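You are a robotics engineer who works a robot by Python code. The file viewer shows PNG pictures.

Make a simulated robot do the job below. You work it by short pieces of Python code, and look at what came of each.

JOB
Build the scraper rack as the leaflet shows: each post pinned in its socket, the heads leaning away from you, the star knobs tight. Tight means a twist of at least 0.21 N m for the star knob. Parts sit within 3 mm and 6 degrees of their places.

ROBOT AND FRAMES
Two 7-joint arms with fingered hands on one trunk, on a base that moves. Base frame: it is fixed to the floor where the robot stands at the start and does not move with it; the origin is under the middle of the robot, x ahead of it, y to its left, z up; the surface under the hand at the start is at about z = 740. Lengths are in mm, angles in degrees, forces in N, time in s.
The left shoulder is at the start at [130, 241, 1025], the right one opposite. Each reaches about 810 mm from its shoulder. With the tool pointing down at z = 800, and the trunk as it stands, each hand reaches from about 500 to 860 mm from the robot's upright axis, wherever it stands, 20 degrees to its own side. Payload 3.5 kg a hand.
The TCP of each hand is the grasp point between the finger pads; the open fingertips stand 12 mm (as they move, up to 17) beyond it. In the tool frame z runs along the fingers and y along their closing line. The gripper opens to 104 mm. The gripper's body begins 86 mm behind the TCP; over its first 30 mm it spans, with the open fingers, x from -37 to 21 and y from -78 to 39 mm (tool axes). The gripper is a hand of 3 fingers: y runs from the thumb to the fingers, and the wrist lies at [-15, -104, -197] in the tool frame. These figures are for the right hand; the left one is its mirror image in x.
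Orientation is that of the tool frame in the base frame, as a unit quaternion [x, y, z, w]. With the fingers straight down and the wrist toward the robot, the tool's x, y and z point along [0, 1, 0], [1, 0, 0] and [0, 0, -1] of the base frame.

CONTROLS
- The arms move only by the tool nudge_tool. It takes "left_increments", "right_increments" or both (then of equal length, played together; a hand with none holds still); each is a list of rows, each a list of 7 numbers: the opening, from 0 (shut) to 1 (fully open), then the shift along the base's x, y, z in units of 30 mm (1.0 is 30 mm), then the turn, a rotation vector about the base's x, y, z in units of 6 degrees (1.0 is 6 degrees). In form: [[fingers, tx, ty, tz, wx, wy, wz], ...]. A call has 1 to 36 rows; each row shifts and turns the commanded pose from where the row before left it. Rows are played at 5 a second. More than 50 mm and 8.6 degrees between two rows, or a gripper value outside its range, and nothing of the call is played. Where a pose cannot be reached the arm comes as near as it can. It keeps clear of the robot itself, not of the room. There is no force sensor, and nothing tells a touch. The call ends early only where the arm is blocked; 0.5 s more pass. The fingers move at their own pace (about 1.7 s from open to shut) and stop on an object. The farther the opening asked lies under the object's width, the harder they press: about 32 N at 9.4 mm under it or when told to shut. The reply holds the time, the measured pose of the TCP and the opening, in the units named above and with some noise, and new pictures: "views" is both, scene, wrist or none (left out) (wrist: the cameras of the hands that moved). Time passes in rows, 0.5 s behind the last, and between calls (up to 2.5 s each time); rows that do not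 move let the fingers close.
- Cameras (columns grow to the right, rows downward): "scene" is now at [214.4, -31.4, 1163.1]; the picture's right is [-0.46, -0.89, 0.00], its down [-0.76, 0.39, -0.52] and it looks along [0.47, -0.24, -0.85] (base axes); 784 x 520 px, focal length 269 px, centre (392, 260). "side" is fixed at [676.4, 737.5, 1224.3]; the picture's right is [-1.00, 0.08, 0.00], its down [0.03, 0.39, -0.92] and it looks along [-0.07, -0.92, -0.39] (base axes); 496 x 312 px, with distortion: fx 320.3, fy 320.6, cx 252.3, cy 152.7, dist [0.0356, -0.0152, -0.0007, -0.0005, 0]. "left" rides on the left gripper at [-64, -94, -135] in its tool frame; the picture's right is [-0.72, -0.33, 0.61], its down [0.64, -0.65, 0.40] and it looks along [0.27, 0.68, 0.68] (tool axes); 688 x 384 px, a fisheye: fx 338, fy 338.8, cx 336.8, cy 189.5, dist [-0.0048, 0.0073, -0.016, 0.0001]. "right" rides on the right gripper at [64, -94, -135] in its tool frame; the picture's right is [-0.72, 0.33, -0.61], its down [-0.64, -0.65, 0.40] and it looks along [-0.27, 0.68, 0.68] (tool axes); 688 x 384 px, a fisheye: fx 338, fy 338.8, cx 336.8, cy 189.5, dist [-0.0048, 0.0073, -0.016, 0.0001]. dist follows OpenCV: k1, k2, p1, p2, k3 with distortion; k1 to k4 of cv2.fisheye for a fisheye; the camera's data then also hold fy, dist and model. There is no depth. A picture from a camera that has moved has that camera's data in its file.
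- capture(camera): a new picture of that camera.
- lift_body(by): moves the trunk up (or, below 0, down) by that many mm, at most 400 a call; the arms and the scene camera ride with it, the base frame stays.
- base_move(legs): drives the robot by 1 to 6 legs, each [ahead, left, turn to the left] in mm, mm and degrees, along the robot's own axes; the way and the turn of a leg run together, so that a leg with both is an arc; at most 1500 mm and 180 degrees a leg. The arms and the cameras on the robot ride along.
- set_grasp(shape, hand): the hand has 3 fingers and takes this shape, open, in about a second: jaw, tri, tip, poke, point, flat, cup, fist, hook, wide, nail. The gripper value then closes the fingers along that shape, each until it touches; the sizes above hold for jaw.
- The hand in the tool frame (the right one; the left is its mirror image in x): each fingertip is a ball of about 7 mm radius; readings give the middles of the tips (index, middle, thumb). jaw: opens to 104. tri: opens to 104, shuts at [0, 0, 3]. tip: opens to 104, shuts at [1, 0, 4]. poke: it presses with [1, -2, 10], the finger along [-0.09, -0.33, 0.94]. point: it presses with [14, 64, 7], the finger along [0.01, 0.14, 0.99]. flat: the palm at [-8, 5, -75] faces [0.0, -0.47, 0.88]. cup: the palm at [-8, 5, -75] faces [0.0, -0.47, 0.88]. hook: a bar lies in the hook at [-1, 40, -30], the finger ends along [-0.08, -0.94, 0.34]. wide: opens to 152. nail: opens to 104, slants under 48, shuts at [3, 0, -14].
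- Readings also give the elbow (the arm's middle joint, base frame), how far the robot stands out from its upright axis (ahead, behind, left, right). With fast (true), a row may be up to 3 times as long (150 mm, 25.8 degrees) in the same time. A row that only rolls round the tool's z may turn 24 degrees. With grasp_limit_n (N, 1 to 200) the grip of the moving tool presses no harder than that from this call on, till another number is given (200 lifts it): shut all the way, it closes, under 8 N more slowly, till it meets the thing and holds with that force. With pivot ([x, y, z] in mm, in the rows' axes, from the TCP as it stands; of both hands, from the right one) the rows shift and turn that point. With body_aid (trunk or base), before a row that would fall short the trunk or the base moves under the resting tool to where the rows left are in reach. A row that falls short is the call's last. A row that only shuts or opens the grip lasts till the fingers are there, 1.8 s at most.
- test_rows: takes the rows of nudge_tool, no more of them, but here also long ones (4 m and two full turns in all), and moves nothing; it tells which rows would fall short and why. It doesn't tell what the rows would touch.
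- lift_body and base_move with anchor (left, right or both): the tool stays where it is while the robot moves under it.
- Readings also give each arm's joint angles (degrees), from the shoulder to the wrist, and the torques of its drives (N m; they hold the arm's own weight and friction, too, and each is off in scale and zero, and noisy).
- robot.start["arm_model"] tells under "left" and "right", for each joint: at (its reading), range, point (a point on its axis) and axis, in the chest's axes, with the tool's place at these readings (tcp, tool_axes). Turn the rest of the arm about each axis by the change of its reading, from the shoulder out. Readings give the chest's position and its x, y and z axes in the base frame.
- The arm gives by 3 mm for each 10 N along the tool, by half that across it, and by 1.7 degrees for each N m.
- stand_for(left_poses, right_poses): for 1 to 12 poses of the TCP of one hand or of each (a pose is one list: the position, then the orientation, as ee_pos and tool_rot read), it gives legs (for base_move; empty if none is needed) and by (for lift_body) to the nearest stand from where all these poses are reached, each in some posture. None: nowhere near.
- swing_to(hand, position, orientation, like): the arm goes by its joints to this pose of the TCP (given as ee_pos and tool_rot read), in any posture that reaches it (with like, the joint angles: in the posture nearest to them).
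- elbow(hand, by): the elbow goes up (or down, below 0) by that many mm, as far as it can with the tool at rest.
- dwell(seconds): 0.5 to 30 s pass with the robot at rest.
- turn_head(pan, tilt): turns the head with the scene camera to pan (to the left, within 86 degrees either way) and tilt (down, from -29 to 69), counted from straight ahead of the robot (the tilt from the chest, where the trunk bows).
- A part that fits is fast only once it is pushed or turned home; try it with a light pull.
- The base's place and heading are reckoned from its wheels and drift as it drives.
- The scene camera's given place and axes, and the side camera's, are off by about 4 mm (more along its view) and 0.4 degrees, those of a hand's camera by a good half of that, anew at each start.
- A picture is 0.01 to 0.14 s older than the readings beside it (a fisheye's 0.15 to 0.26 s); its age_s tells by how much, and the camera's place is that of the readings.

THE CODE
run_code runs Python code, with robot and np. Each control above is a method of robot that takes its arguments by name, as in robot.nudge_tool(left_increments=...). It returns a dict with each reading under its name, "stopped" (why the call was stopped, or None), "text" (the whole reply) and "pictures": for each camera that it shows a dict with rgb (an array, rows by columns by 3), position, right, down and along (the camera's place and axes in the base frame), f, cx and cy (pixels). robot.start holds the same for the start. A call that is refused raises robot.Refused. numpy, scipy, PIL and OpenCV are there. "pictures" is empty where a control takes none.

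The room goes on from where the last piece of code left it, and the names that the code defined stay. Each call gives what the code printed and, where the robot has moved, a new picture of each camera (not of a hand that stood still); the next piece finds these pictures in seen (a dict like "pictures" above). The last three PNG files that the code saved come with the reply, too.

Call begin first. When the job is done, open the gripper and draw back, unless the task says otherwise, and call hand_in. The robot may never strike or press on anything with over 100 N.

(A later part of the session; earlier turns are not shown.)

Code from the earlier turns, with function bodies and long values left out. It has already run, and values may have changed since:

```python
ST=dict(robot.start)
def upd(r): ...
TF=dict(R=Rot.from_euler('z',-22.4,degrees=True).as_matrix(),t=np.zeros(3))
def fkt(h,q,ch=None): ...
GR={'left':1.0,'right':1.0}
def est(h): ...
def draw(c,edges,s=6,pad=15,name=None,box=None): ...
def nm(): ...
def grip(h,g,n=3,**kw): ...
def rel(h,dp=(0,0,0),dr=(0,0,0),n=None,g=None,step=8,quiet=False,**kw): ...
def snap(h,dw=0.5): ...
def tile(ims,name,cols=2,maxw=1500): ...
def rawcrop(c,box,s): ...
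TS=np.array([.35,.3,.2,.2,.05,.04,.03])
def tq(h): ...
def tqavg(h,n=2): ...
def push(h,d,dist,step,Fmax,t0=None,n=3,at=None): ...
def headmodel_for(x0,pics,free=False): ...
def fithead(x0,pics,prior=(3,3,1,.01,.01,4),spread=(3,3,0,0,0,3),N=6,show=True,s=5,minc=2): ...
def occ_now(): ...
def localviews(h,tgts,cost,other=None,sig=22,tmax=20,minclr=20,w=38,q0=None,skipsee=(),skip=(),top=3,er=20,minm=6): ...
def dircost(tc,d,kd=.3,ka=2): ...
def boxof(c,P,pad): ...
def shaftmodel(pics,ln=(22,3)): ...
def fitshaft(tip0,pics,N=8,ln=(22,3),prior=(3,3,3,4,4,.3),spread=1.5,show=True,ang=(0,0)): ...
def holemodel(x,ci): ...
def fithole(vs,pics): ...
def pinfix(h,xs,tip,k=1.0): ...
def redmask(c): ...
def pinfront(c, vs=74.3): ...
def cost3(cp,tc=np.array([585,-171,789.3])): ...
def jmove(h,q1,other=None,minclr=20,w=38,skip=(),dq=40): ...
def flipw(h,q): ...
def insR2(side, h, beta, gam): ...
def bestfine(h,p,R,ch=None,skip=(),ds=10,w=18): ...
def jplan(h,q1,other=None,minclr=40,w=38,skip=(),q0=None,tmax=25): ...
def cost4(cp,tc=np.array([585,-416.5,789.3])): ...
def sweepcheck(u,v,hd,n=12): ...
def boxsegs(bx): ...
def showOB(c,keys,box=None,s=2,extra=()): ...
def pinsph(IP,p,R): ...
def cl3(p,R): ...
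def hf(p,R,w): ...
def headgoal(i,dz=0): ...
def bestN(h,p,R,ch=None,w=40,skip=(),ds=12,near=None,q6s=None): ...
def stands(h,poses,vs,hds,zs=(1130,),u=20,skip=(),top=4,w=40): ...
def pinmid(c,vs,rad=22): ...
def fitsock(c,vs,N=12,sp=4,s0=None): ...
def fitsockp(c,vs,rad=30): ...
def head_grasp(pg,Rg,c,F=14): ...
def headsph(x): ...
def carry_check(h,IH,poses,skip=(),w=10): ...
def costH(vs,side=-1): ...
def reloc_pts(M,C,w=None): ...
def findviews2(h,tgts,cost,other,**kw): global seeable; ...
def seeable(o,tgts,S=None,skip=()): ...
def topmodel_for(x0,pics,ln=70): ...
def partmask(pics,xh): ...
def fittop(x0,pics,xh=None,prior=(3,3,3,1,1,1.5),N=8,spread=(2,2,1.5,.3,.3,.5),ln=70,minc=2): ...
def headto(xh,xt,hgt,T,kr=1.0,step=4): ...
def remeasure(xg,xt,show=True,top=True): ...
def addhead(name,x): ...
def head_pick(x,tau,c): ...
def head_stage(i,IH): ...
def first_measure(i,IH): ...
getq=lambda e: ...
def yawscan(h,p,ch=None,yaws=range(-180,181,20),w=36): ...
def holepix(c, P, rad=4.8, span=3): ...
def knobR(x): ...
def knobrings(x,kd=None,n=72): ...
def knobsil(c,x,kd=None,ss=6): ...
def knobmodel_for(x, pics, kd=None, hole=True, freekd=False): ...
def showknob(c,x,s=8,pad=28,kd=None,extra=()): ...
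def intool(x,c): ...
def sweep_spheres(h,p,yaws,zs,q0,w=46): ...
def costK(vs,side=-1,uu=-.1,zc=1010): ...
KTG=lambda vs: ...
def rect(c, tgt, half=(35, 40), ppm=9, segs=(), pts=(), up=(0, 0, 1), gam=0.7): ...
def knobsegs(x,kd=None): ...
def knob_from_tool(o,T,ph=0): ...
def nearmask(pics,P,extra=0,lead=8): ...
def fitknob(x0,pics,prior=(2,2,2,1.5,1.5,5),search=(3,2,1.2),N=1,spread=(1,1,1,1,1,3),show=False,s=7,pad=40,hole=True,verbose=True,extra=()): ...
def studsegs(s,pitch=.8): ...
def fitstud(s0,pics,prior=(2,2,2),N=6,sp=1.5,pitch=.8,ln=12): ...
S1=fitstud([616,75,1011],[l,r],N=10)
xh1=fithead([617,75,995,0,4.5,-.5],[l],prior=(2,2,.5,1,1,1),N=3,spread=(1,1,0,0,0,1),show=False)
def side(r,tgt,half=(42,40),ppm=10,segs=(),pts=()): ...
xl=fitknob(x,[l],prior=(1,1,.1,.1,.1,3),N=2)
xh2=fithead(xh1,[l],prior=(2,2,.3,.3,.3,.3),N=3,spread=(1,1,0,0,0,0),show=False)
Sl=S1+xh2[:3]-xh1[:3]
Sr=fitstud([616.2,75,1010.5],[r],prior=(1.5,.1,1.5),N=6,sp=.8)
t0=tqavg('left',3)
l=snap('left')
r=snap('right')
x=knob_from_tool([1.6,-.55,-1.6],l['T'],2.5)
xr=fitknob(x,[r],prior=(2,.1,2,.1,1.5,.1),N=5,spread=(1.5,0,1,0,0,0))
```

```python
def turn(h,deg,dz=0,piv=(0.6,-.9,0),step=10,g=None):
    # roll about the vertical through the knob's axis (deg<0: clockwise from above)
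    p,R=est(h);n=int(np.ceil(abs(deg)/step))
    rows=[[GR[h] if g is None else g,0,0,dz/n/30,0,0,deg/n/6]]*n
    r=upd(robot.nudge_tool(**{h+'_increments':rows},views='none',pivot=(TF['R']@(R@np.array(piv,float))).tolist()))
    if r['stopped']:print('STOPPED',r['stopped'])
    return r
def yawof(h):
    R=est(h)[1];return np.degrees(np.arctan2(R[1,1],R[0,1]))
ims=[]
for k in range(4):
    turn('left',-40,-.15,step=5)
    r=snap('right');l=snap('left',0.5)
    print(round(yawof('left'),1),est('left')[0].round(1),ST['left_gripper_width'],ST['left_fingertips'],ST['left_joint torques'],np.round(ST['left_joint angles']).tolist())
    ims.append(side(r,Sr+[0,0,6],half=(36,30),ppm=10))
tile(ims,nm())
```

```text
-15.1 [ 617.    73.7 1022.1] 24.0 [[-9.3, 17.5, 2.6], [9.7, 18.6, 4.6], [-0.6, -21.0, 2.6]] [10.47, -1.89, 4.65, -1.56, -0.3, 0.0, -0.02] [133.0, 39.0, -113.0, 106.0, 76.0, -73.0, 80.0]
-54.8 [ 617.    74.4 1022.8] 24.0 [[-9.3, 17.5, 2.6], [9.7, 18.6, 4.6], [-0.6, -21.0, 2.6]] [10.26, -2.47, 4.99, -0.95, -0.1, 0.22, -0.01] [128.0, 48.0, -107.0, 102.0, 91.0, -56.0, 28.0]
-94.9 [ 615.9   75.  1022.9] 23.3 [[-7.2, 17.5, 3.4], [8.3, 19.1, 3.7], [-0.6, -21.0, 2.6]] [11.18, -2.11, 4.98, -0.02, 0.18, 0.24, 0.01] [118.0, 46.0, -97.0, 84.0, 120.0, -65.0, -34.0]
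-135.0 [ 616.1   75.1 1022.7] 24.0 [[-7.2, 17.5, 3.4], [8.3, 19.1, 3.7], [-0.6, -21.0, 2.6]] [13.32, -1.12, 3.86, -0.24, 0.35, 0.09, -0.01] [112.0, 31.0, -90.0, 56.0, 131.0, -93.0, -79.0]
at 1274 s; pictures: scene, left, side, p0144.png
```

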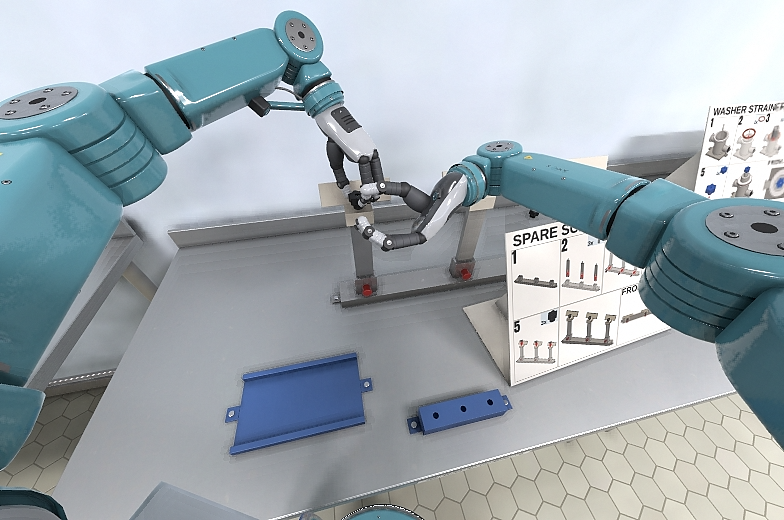

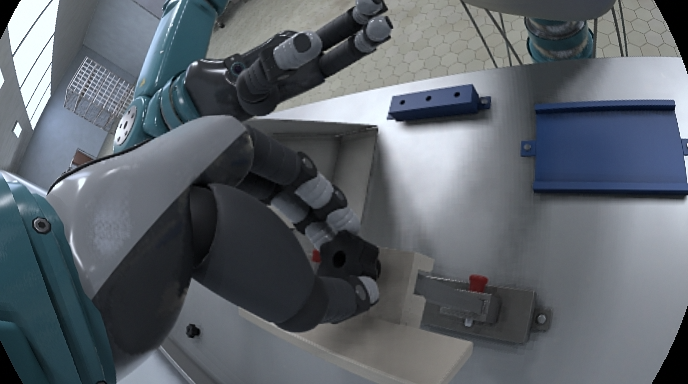

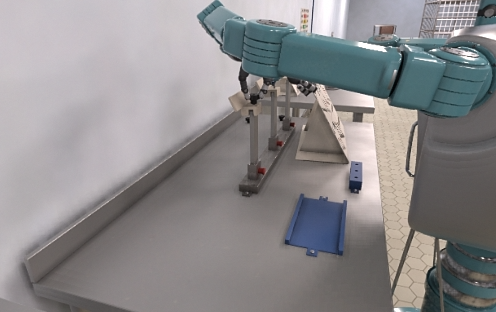

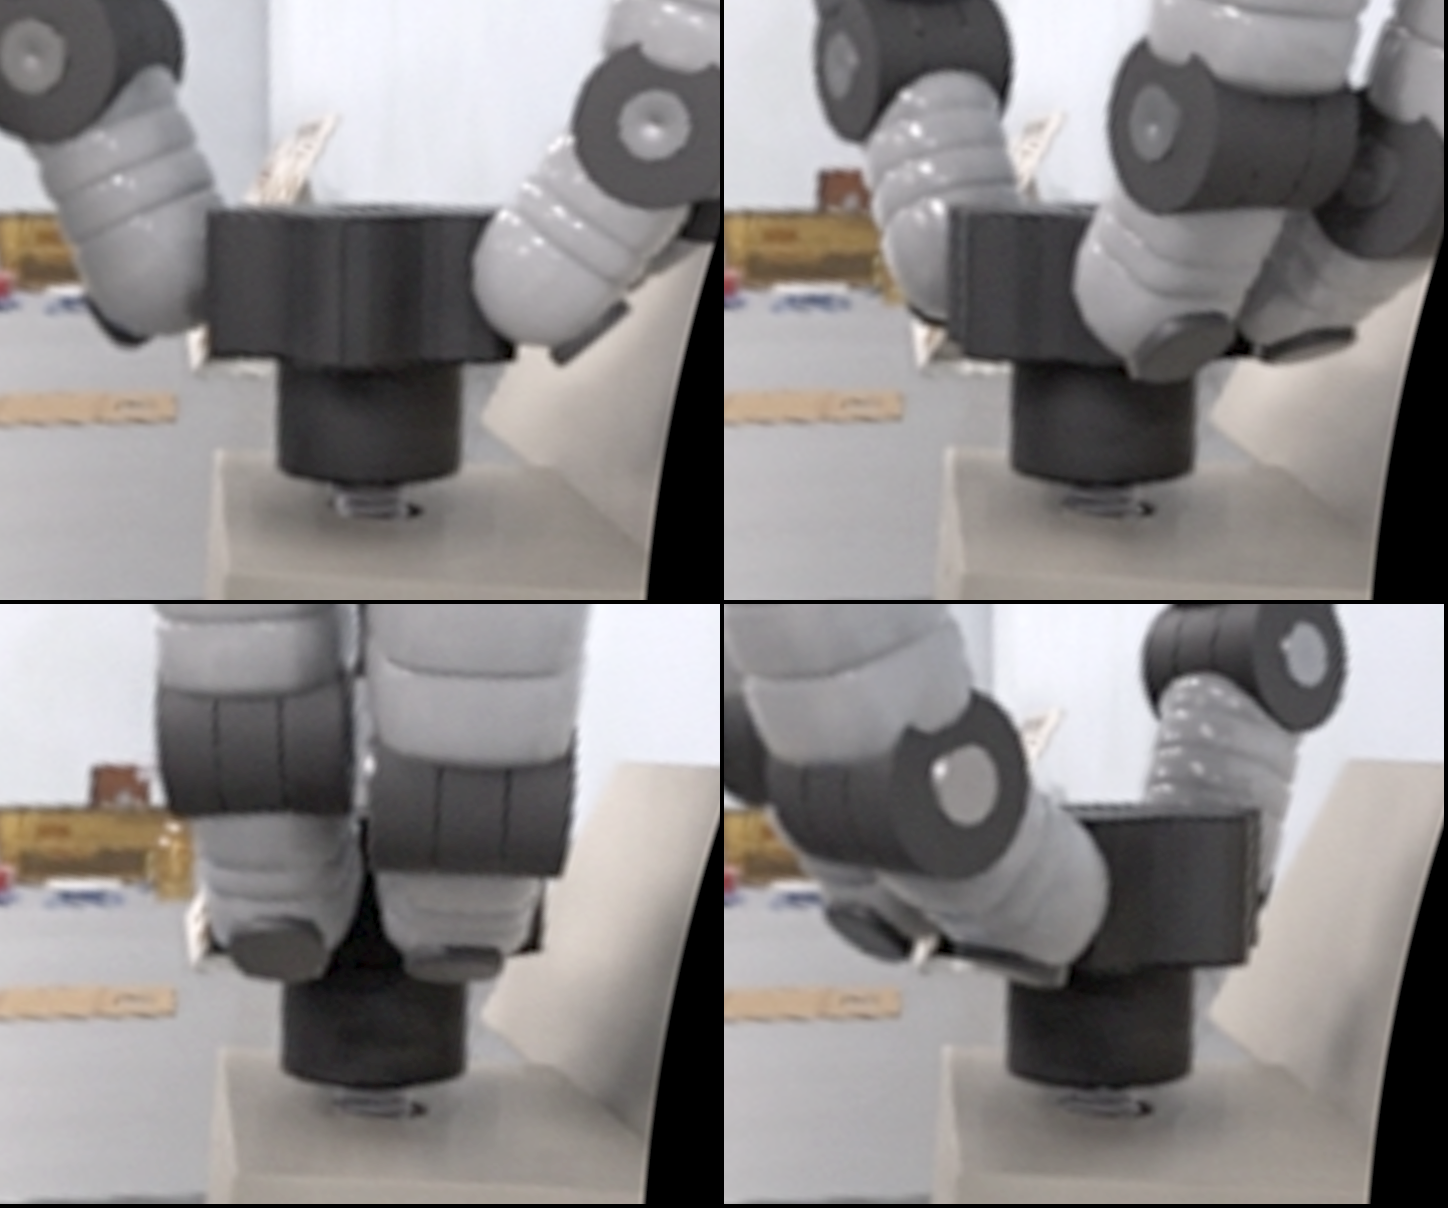

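```python
def gapimg(r,S=None):
    S=Sr if S is None else S
    return rect(r,S+[0,0,-8],(22,16),14)
ra=snap('right');ta=tqavg('left',2)
push('left',[0,0,1],6,1,5.0,ta)
rb=snap('right')
tile([gapimg(ra),gapimg(rb)],nm())
```

```text
1.0 [ 616.    75.2 1023.6] F [-0.6 -0.2  0.5] w 23.0
2.0 [ 616.1   75.9 1023.6] F [-0.1 -0.1  4. ] w 23.1
3.0 [ 616.9   74.7 1023.7] F [-0.4 -0.3  4.4] w 22.7
4.0 [ 617.    73.6 1023.8] F [-0.1 -0.   4.6] w 23.2
5.0 [ 617.1   74.4 1024. ] F [0.1 0.8 7.6] w 23.3
at 1281 s; pictures: scene, side, p0145.png
```

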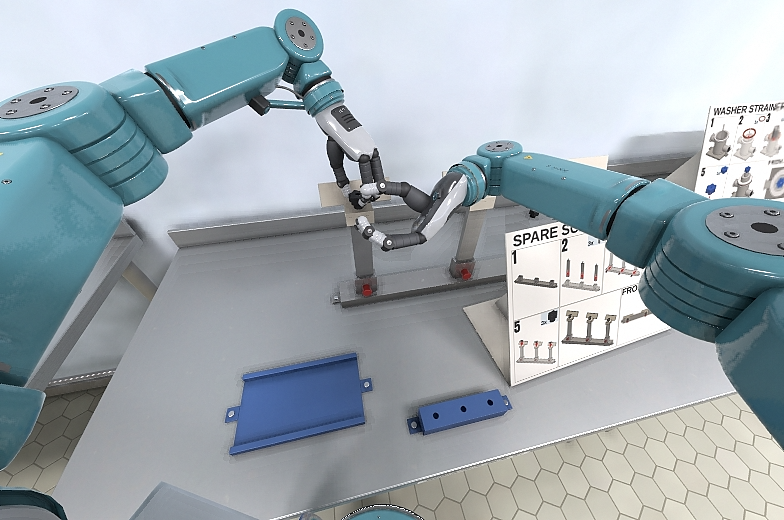

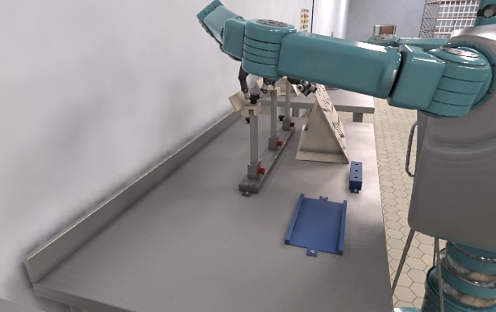

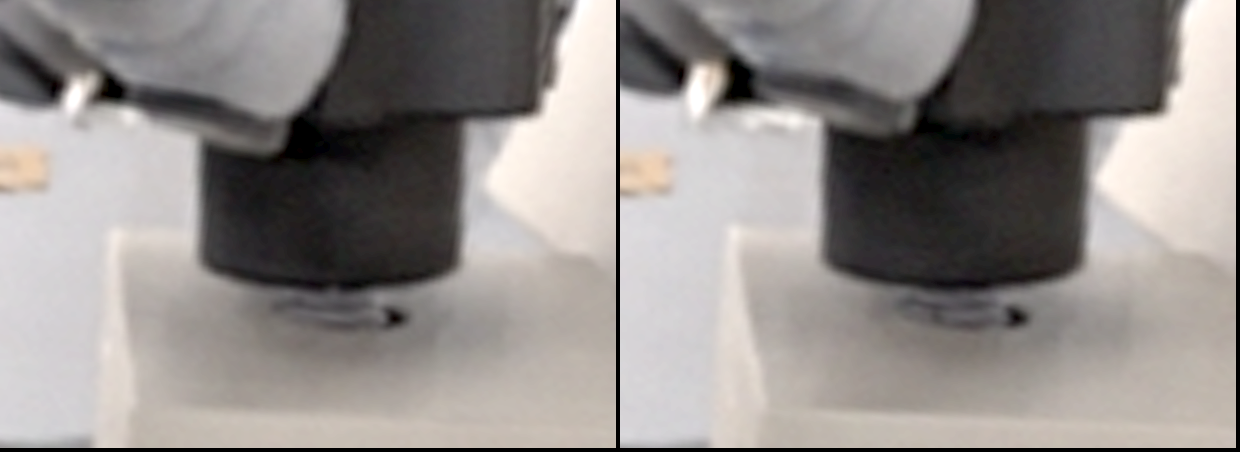

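```python
rel('left',[0,0,-3],n=2)
def wrench(h,dt,at=None):
    # force (N) and twist about the vertical (N m) that the hand exerts, from a change of the joint torques
    p,R,Ps,As=fkt(h,ST[h+'_joint angles']);p=p if at is None else np.array(at)
    J=np.c_[np.cross(As,(p-Ps)/1000),As]
    pr=np.zeros((2,6));pr[0,3]=pr[1,4]=1/.04
    s=np.linalg.lstsq(np.vstack([J/TS[:,None],pr]),np.r_[dt/TS,0,0],rcond=None)[0]
    return s[:3],s[5]
LOG=[]
def stroke(h,deg=60,op=42,F=14,dz=-.21,na=2):
    grip(h,op/104,n=2) if False else upd(robot.nudge_tool(**{h+'_increments':[[op/104,0,0,0,0,0,0]]*2},views='none'))
    GR[h]=op/104;w0=ST[h+'_gripper_width']
    if w0<op-5:upd(robot.dwell(seconds=.5));w0=ST[h+'_gripper_width']
    assert w0>op-5,w0
    tfree=tq(h)
    turn(h,deg,0,step=7.5)
    GR[h]=0;upd(robot.nudge_tool(**{h+'_increments':[[0,0,0,0,0,0,0]]*2},views='none',grasp_limit_n=F));w1=ST[h+'_gripper_width']
    turn(h,-deg,dz,step=6)
    t=np.mean([tq(h),tqavg(h,na)],0) if na else tq(h)
    LOG.append(dict(t=t,tfree=tfree,w=ST[h+'_gripper_width'],tips=np.array(ST[h+'_fingertips']),p=est(h)[0],yaw=yawof(h),q=ST[h+'_joint angles']))
    return LOG[-1],w0,w1
ims=[]
for k in range(4):
    e,w0,w1=stroke('left');F,M=wrench('left',e['t']-LOG[0]['t'])
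    print(k,ST['time_s'],w0,w1,e['w'],e['p'].round(1),round(e['yaw'],1),'F',F.round(1),'M',round(M,3),e['t'].round(2),e['tips'].tolist())
    ims.append(gapimg(snap('right')))
tile(ims,nm())
```

```text
l at [ 617.3   74.5 1023.5] w 23.2 tq [14.45, -1.11, 5.62, -0.2, 0.67, 0.02, 0.05]
0 1290.2 39.8 25.5 23.7 [ 617.    75.8 1022.6] -134.9 F [0. 0. 0.] M 0.0 [14.92 -1.06  4.83  0.34  0.55  0.11  0.04] [[-9.9, 15.1, 2.7], [8.2, 17.2, 3.9], [-0.8, -22.5, 3.1]]
1 1299.4 42.2 24.2 20.7 [ 616.2   74.6 1024.2] -135.0 F [-0.  -0.1 -0.2] M 0.035 [14.42 -1.23  4.95  0.03  0.56  0.14  0.06] [[-9.0, 13.8, 3.9], [8.2, 17.8, 3.9], [0.2, -20.4, 2.8]]
2 1308.6 39.4 23.0 20.5 [ 616.4   74.3 1023.5] -134.7 F [-0.3  0.1  1.9] M -0.019 [15.5  -1.02  5.44  0.18  0.82  0.06  0.05] [[-9.3, 13.6, 3.5], [8.4, 18.2, 3.7], [-1.0, -20.7, 3.1]]
3 1317.9 40.0 20.7 20.2 [ 615.7   73.4 1023.7] -135.0 F [ 0.2 -0.  -0.1] M 0.025 [14.9  -0.8   4.77  0.35  0.52  0.16  0.05] [[-9.4, 13.1, 3.8], [8.9, 18.8, 3.6], [-0.9, -19.9, 2.8]]
at 1318 s; pictures: scene, left, side, p0146.png
```

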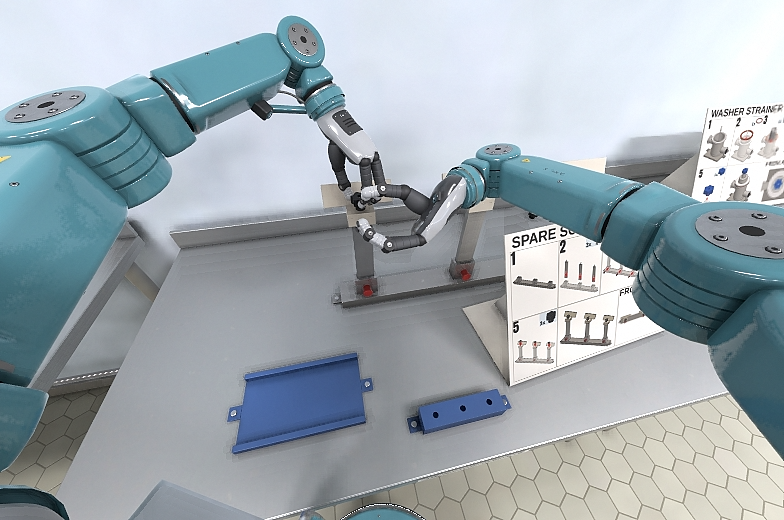

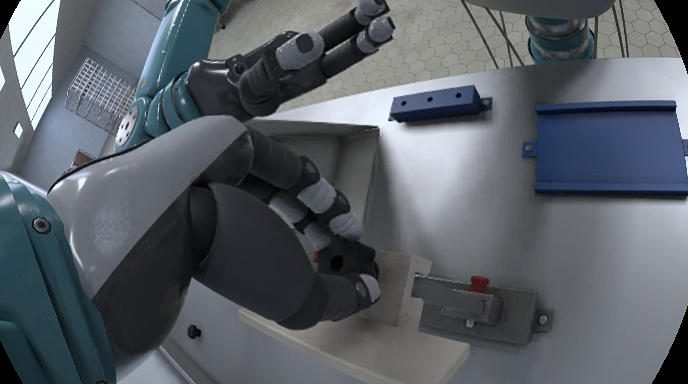

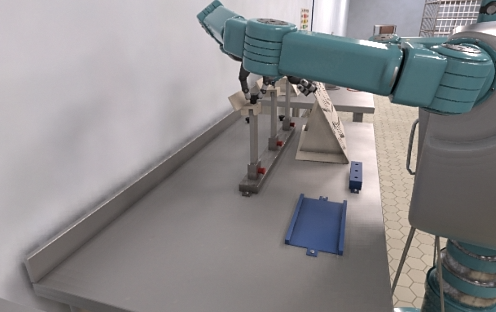

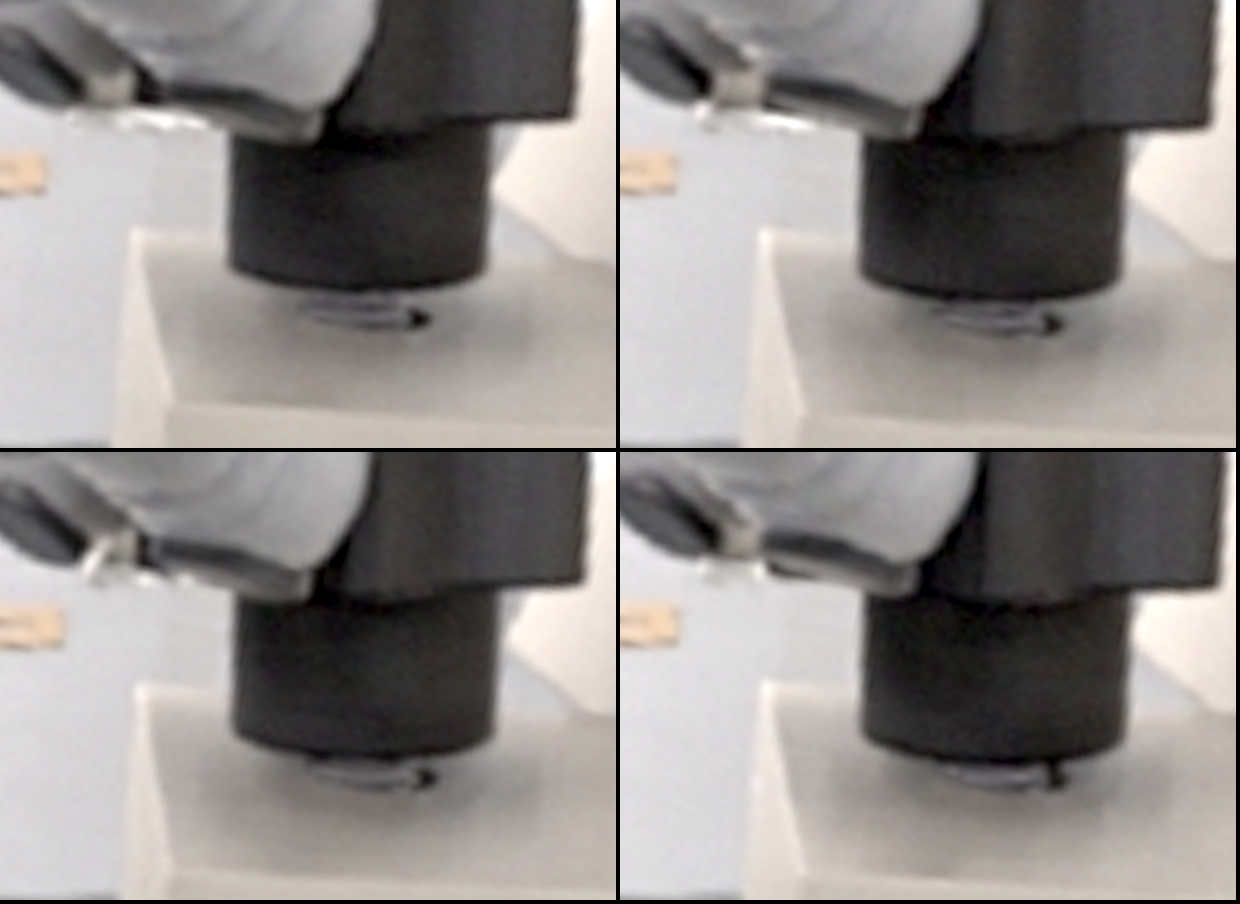

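```python
def opn(h,op=42):
    GR[h]=op/104;upd(robot.nudge_tool(**{h+'_increments':[[op/104,0,0,0,0,0,0]]*2},views='none'))
    if ST[h+'_gripper_width']<op-5:upd(robot.dwell(seconds=.5))
    assert ST[h+'_gripper_width']>op-5
def cls(h,F):
    GR[h]=0;upd(robot.nudge_tool(**{h+'_increments':[[0,0,0,0,0,0,0]]*2},views='none',grasp_limit_n=F))
def stroke(h,deg=60,op=42,F=14,dz=-.21,na=2,back=None,pic=None):
    turn(h,deg if back is None else back,0,step=7.5);cls(h,F);tp0=np.array(ST[h+'_fingertips'])
    turn(h,-deg,dz,step=6)
    t=np.mean([tq(h)]+[tqavg(h,1) for i in range(na)],0);e=dict(t=t,w=ST[h+'_gripper_width'],tips=np.array(ST[h+'_fingertips']),tp0=tp0,p=est(h)[0],yaw=yawof(h),q=ST[h+'_joint angles'])
    if pic:e['pic']=snap(pic)
    opn(h,op);e['tf']=np.mean([tq(h)]+[tqavg(h,1) for i in range(na)],0);e['F'],e['M']=wrench(h,t-e['tf']);LOG.append(e)
    print(len(LOG),round(ST['time_s']),'w',e['w'],e['p'].round(1),round(e['yaw'],1),'F',e['F'].round(1),'M',round(e['M'],3),'dq7',round((t-e['tf'])[6],3),e['tips'][:,:2].tolist(),np.round(e['q']).astype(int).tolist())
    return e
opn('left');ims=[]
for k in range(8):
    e=stroke('left',pic='right');ims.append(gapimg(e['pic']))
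    if abs(e['M'])>.12:break
l=snap('left');xl=fitknob(knob_from_tool([.5,-1,-1.6],l['T'],0),[l],prior=(2,2,.5,.3,.3,20),N=8,spread=(1,1,0,0,0,15));print(intool(xl,l))
tile(ims+[showknob(l,xl,s=5,pad=40)],nm(),cols=3)
```

```text
5 1330 w 20.0 [ 615.4   73.8 1022.5] -134.9 F [1.4 0.2 1. ] M -0.026 dq7 -0.053 [[-9.1, 14.1], [9.3, 18.7], [0.4, -20.9]] [112, 31, -91, 55, 132, -93, -80]
6 1341 w 22.2 [ 616.9   73.5 1023.2] -134.9 F [ 0.2 -0.4  0.1] M -0.003 dq7 -0.017 [[-9.6, 14.2], [8.7, 17.8], [-0.7, -21.7]] [110, 30, -90, 55, 130, -94, -80]
7 1351 w 21.7 [ 615.3   75.7 1023.4] -134.8 F [0.3 0.2 0.3] M -0.012 dq7 -0.013 [[-8.0, 15.0], [8.5, 18.6], [-0.2, -21.3]] [111, 31, -91, 55, 131, -93, -80]
8 1361 w 20.8 [ 615.7   75.2 1023.6] -135.1 F [ 2.7 -0.2  0.7] M -0.047 dq7 -0.113 [[-9.1, 13.0], [8.8, 17.7], [-0.3, -20.8]] [111, 31, -91, 55, 132, -93, -80]
9 1371 w 22.2 [ 615.9   74.7 1022.8] -134.8 F [ 0.1 -0.3  0.4] M 0.009 dq7 0.007 [[-9.4, 13.4], [7.6, 19.3], [0.8, -21.1]] [111, 30, -91, 55, 131, -93, -80]
10 1381 w 21.6 [ 617.2   73.8 1023.2] -134.5 F [ 0.2 -0.2  0.3] M -0.044 dq7 -0.037 [[-8.7, 14.9], [7.6, 18.6], [0.1, -21.3]] [112, 31, -93, 55, 133, -92, -80]
11 1392 w 21.9 [ 615.8   74.8 1023.1] -134.9 F [ 1.1 -0.2  0.1] M -0.015 dq7 -0.05 [[-9.6, 13.8], [8.8, 18.8], [2.2, -21.1]] [111, 31, -92, 55, 132, -93, -80]
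12 1402 w 23.2 [ 616.5   74.6 1021.5] -134.9 F [1.7 0.5 1.6] M 0.035 dq7 0.0 [[-8.8, 14.5], [8.8, 19.4], [1.2, -21.1]] [109, 30, -90, 54, 130, -93, -81]
knob [ 620.34   77.12 1022.55   -0.13    0.21  -43.69] [358, 332, 308, 301, 206]
(array([ 0.45, -4.03, -0.06]), array([0.12, 0.47]), np.float64(-1.22488615271644))
at 1402 s; pictures: scene, left, side, p0147.png
```

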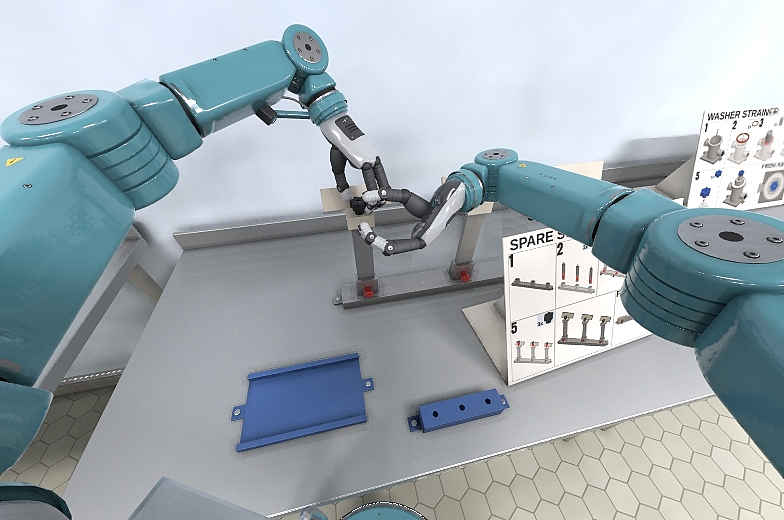

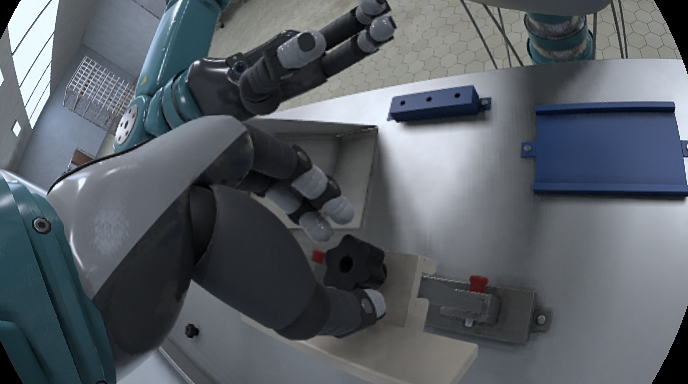

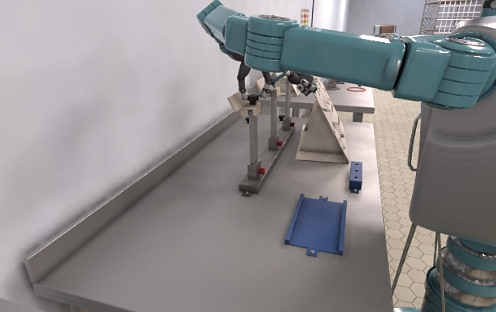

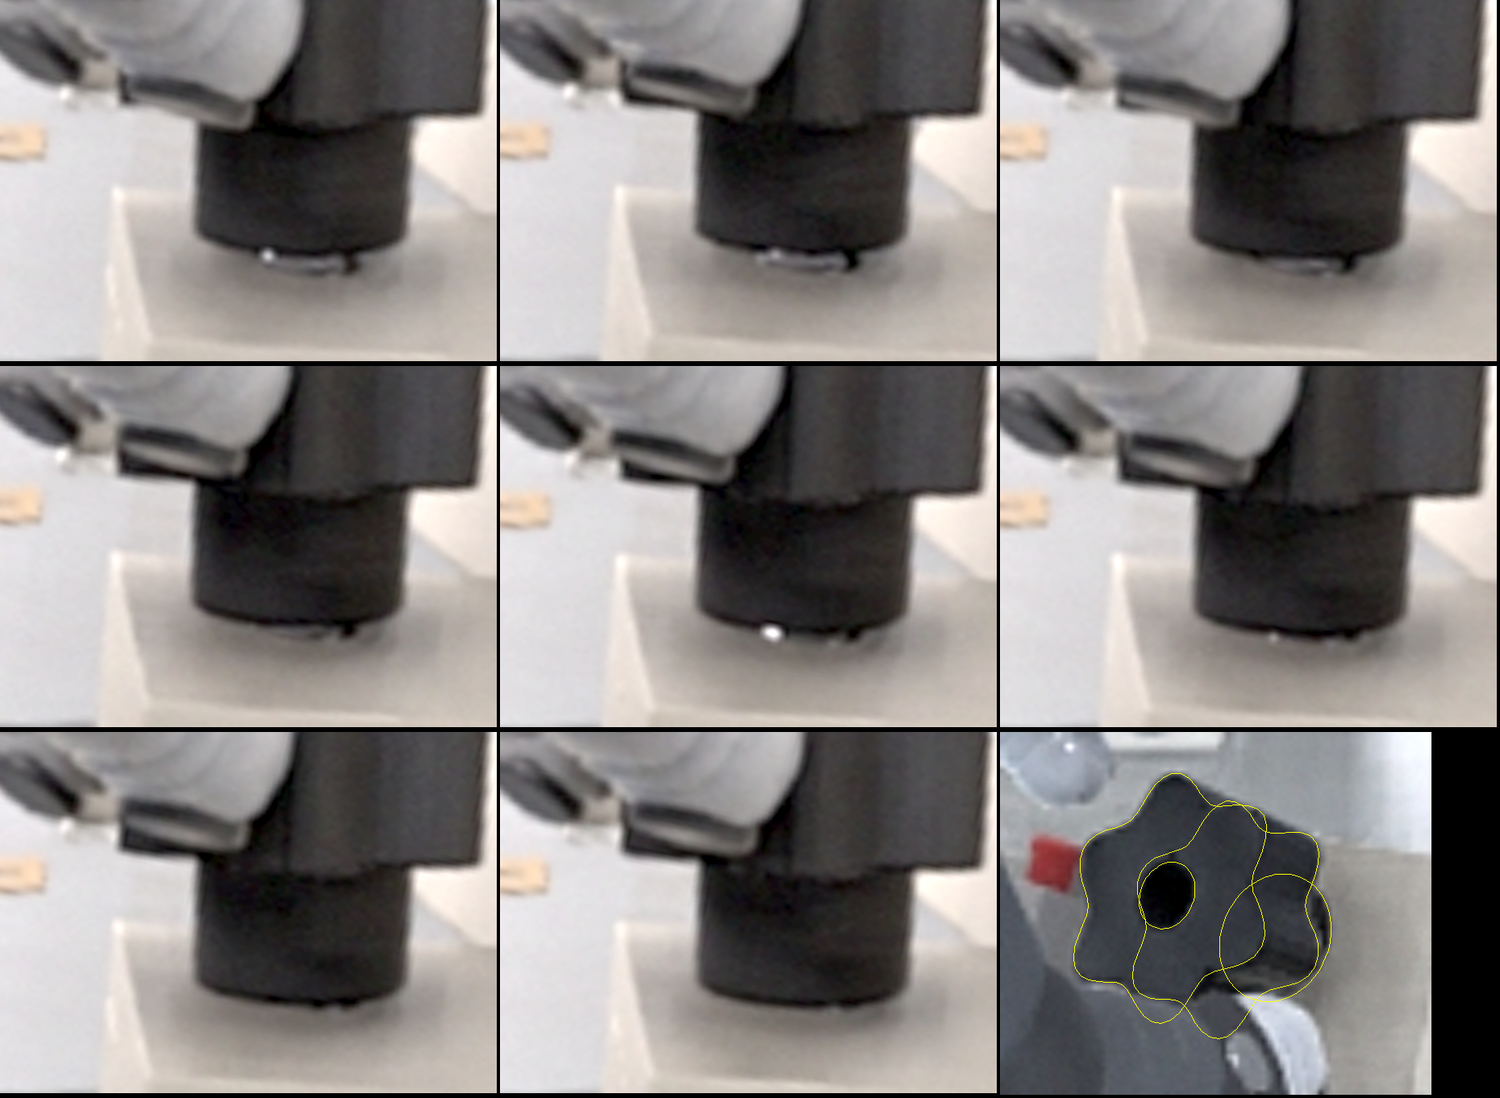

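```python
rel('left',[1.5,.5,-3],n=2)
ims=[]
for k in range(8):
    e=stroke('left',pic='right');ims.append(gapimg(e['pic']))
    if abs(e['M'])>.12:break
l=snap('left');xl=fitknob(knob_from_tool([.5,-2,-2],l['T'],0),[l],prior=(2,2,.5,.3,.3,20),N=8,spread=(1,1,0,0,0,15));print(intool(xl,l))
tile(ims+[showknob(l,xl,s=5,pad=40)],nm(),cols=3)
```

```text
l at [ 618.5   74.7 1019. ] w 41.2 tq [14.47, -0.99, 4.85, -0.3, 0.56, 0.06, -0.01]
13 1413 w 22.4 [ 616.9   74.1 1020. ] -135.0 F [ 3.7 -0.6  2.6] M -0.015 dq7 -0.117 [[-8.4, 15.1], [8.3, 17.2], [-1.1, -21.7]] [110, 31, -91, 55, 131, -92, -81]
14 1423 w 22.4 [ 617.4   73.5 1018.7] -134.8 F [ 2.8 -0.1  2.9] M -0.014 dq7 -0.08 [[-8.9, 16.4], [8.6, 18.8], [0.3, -21.6]] [111, 30, -92, 54, 132, -93, -81]
15 1434 w 23.8 [ 616.7   74.6 1018.8] -134.7 F [1.9 0.  1.4] M 0.032 dq7 -0.023 [[-9.6, 16.6], [9.1, 16.9], [-0.2, -22.5]] [112, 31, -94, 55, 133, -92, -81]
16 1444 w 22.8 [ 617.7   73.6 1019.9] -135.0 F [ 2.  -1.   0.4] M -0.025 dq7 -0.1 [[-9.3, 15.3], [8.2, 17.4], [-0.3, -23.1]] [112, 30, -95, 54, 134, -92, -82]
17 1454 w 20.6 [ 617.5   73.8 1020.2] -135.0 F [ 2.4 -0.3  0.8] M -0.046 dq7 -0.107 [[-9.3, 15.0], [7.8, 16.3], [-1.1, -23.7]] [111, 30, -94, 54, 133, -92, -82]
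18 1464 w 23.9 [ 618.    73.5 1019.9] -134.8 F [1.6 0.2 3.2] M 0.042 dq7 0.02 [[-8.7, 14.8], [9.7, 15.9], [0.3, -22.4]] [110, 30, -92, 53, 132, -92, -82]
19 1474 w 20.0 [ 617.3   74.2 1019.4] -134.7 F [1.5 0.2 0.6] M -0.013 dq7 -0.047 [[-8.3, 15.1], [9.0, 15.7], [1.1, -23.7]] [112, 30, -94, 54, 134, -92, -81]
20 1484 w 23.7 [ 618.5   73.5 1019.7] -134.7 F [ 0.  -0.2  0.2] M 0.042 dq7 0.037 [[-8.6, 15.7], [7.8, 17.4], [-1.3, -21.9]] [111, 30, -94, 54, 133, -92, -82]
knob [ 619.63   76.2  1020.53   -0.25    0.57  -32.77] [401, 394, 377, 376, 374]
(array([-1.39, -2.38, -0.92]), array([-0.32,  0.5 ]), np.float64(-11.947054338798615))
at 1485 s; pictures: scene, left, side, p0148.png
```

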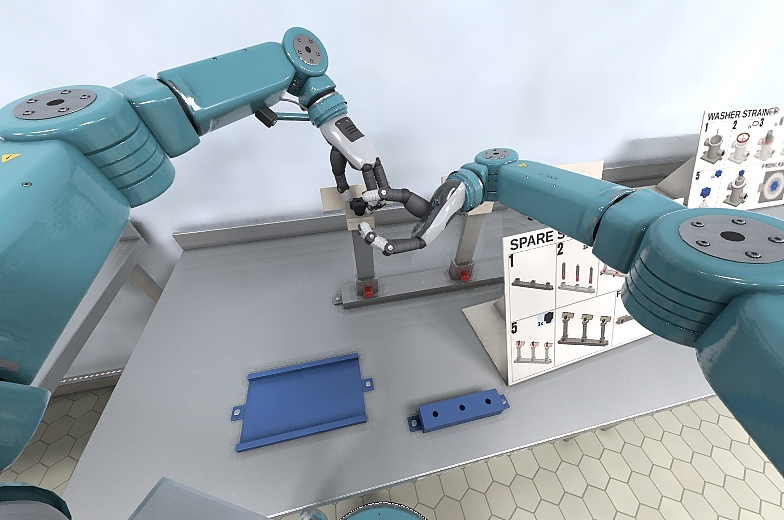

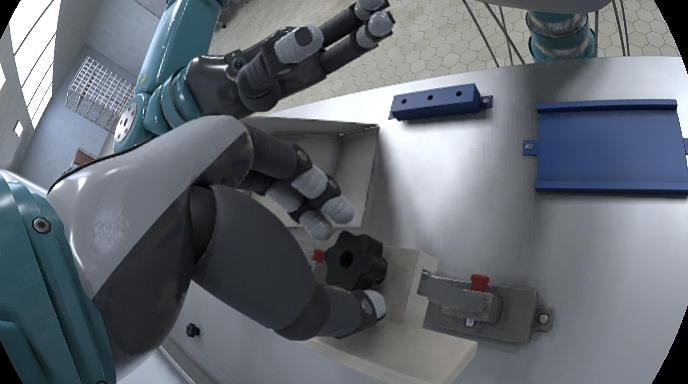

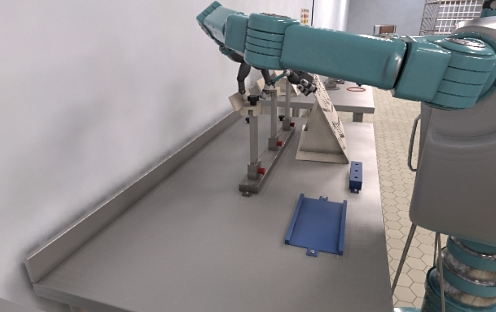

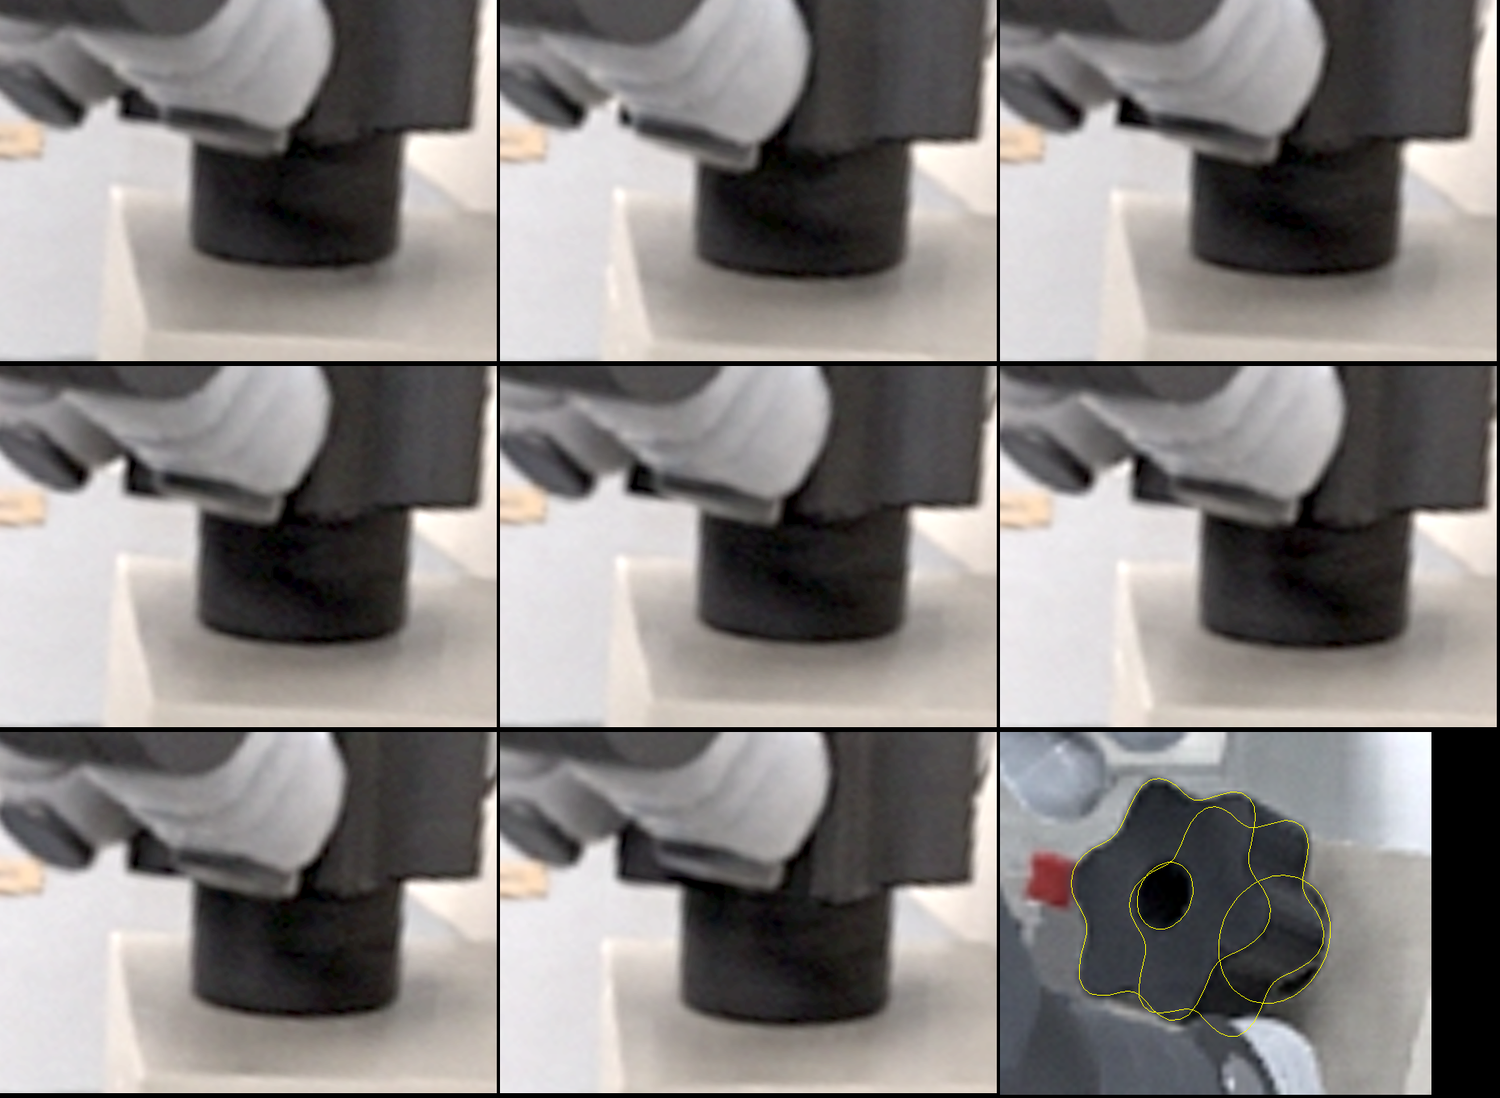

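```python
def phase_now(h,o=(0,-2,-1.5),ph0=0,N=6,sp=12):
    c=snap(h);x=fitknob(knob_from_tool(o,c['T'],ph0),[c],prior=(2,2,.5,.3,.3,20),N=N,spread=(1,1,0,0,0,sp),verbose=False);return intool(x,c),x,c
def slowstroke(h,F,parts=4,deg=15,back=None,na=2,Mstop=None,fit=True):
    back=parts*deg if back is None else back;tfs=[]
    # free torques at the same headings, on a clockwise pass they would differ only by friction
    if back:turn(h,back,0,step=7.5)
    ph=None
    if fit:it,x,c=phase_now(h);ph=it[2];print('open',it[0].round(1),'phase',round(ph,1),'knob yaw',round(x[5]%60,1))
    cls(h,F);T=[];ims=[]
    for k in range(parts+1):
        if k:turn(h,-deg,0,step=3)
        t=np.mean([tq(h)]+[tqavg(h,1) for i in range(na)],0);T.append(t)
        s=''
        if fit:it,x,c=phase_now(h,ph0=ph,sp=6,N=3);ph=it[2];s=f'o {it[0].round(1)} phase {ph:.1f} knobyaw {x[5]%60:.1f}';ims.append(showknob(c,x,s=4,pad=42))
        print(k,round(yawof(h),1),t.round(2),s,np.array(ST[h+'_fingertips'])[:,:2].tolist())
    return T,ims
T,ims=slowstroke('left',14)
opn('left');tf=tqavg('left',3);print(wrench('left',T[-1]-tf),(T[-1]-tf).round(2))
tile(ims,nm(),cols=3)
```

```text
open [-0.  -2.7 -0.7] phase -12.1 knob yaw 27.3
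0 -75.0 [11.96 -2.25  6.31 -1.03  0.18  0.63  0.08] o [ 0.2 -0.6 -1.3] phase -13.2 knobyaw 28.3 [[-8.8, 18.5], [9.0, 18.4], [-0.6, -19.5]]
1 -89.7 [12.81 -1.86  6.32 -0.8   0.35  0.49  0.03] o [-0.4 -0.8 -1.8] phase -15.4 knobyaw 15.7 [[-8.8, 17.1], [8.6, 18.4], [-0.8, -19.3]]
2 -105.0 [13.09 -1.43  6.09 -0.56  0.5   0.38  0.04] o [-0.1 -1.4 -1.9] phase -14.6 knobyaw 59.6 [[-8.8, 17.1], [8.6, 18.4], [-0.3, -21.2]]
3 -119.7 [13.93 -1.01  5.61 -0.21  0.6   0.25  0.06] o [ 0.  -1.1 -1.8] phase -14.0 knobyaw 44.4 [[-8.8, 16.7], [8.6, 18.4], [-0.3, -21.2]]
4 -134.8 [14.66 -0.82  4.83 -0.11  0.59  0.06  0.  ] o [-0.1 -1.2 -1.8] phase -14.8 knobyaw 29.9 [[-8.8, 16.7], [8.6, 18.4], [-0.3, -21.2]]
(array([0.33, 0.01, 0.03]), np.float64(-0.043802501436217986)) [ 0.04  0.12  0.01  0.   -0.04  0.02 -0.05]
at 1505 s; pictures: scene, side, p0149.png
```

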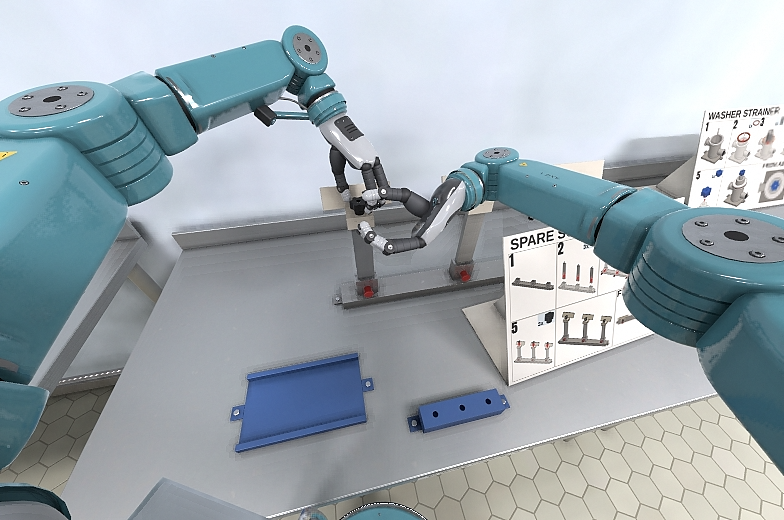

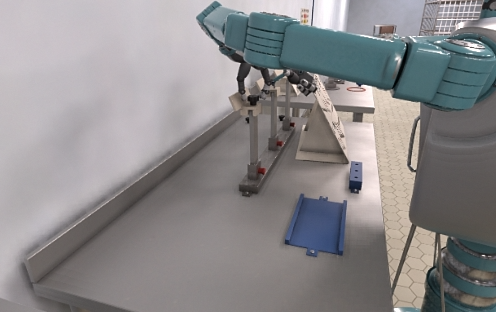

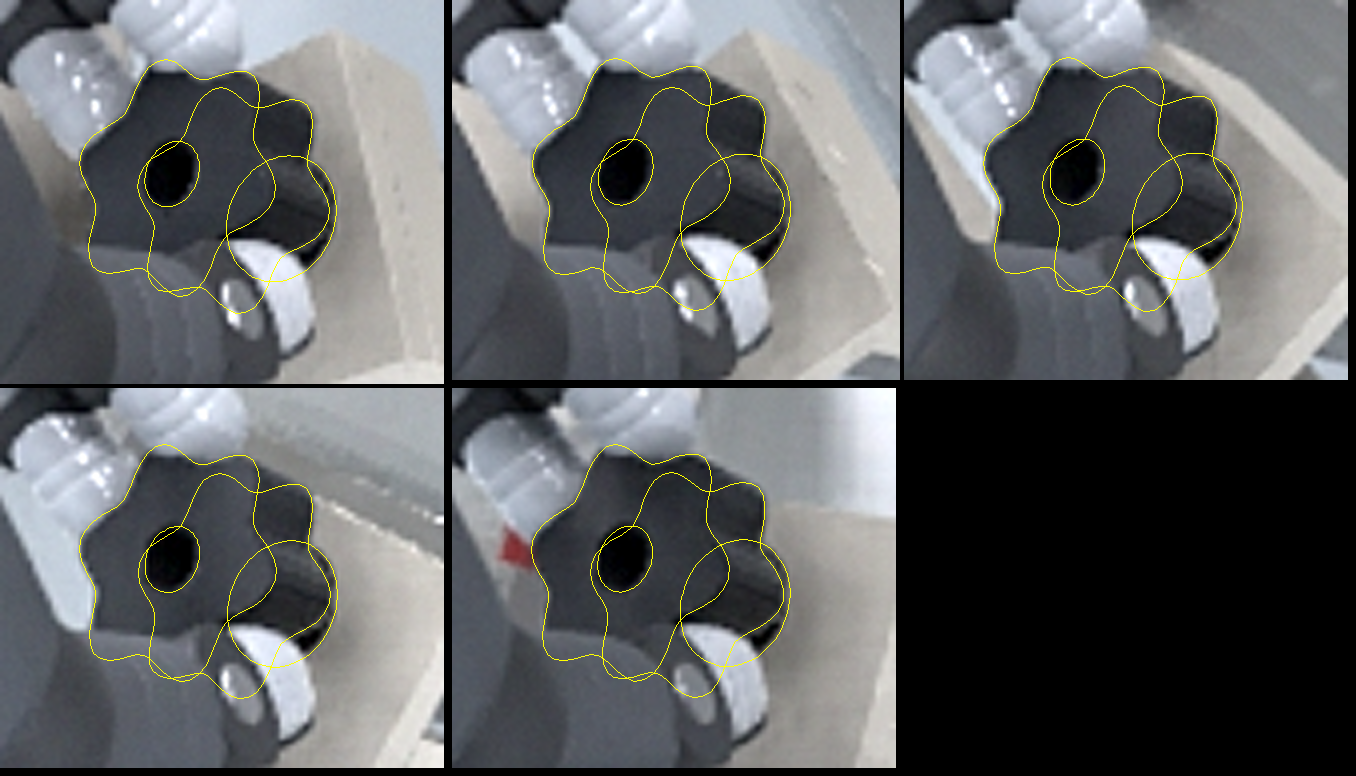

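```python
def strokes(h,n,F=14,Mstop=.11,oth='right',ph=0,S=None):
    ims=[]
    for k in range(n):
        deg=60
        if ph<-9:deg=-ph
        elif ph>9:deg=60-ph
        e=stroke(h,deg=deg,F=F,dz=-.3,pic=oth)
        if oth:ims.append(gapimg(e['pic'],S))
        it,x,c=phase_now(h);ph=it[2];e['ph']=ph;print('     deg',round(deg),'open: o',it[0].round(1),'phase',round(ph,1),'knob z',x[2].round(1))
        if abs(e['M'])>Mstop:break
    tile(ims+[showknob(c,x,s=5,pad=40)],nm(),cols=3);return ph
ph=strokes('left',8,ph=-14)
```

```text
21 1513 w 23.6 [ 619.2   73.7 1019.1] -134.9 F [-0.4  0.3 -1.1] M -0.033 dq7 -0.01 [[-9.8, 19.7], [8.2, 16.3], [-1.3, -18.4]] [111, 30, -94, 53, 133, -92, -82]
     deg 14 open: o [-3.5 -0.4 -1.8] phase -2.8 knob z 1020.9
22 1524 w 23.7 [ 618.6   73.2 1019.4] -134.7 F [ 1.3 -0.   0.6] M -0.11 dq7 -0.123 [[-9.7, 18.9], [9.2, 17.0], [0.2, -20.3]] [112, 30, -95, 54, 134, -91, -82]
     deg 60 open: o [-2.9 -0.2 -0.7] phase -12.8 knob z 1020.0
at 1524 s; pictures: scene, side, p0150.png
```

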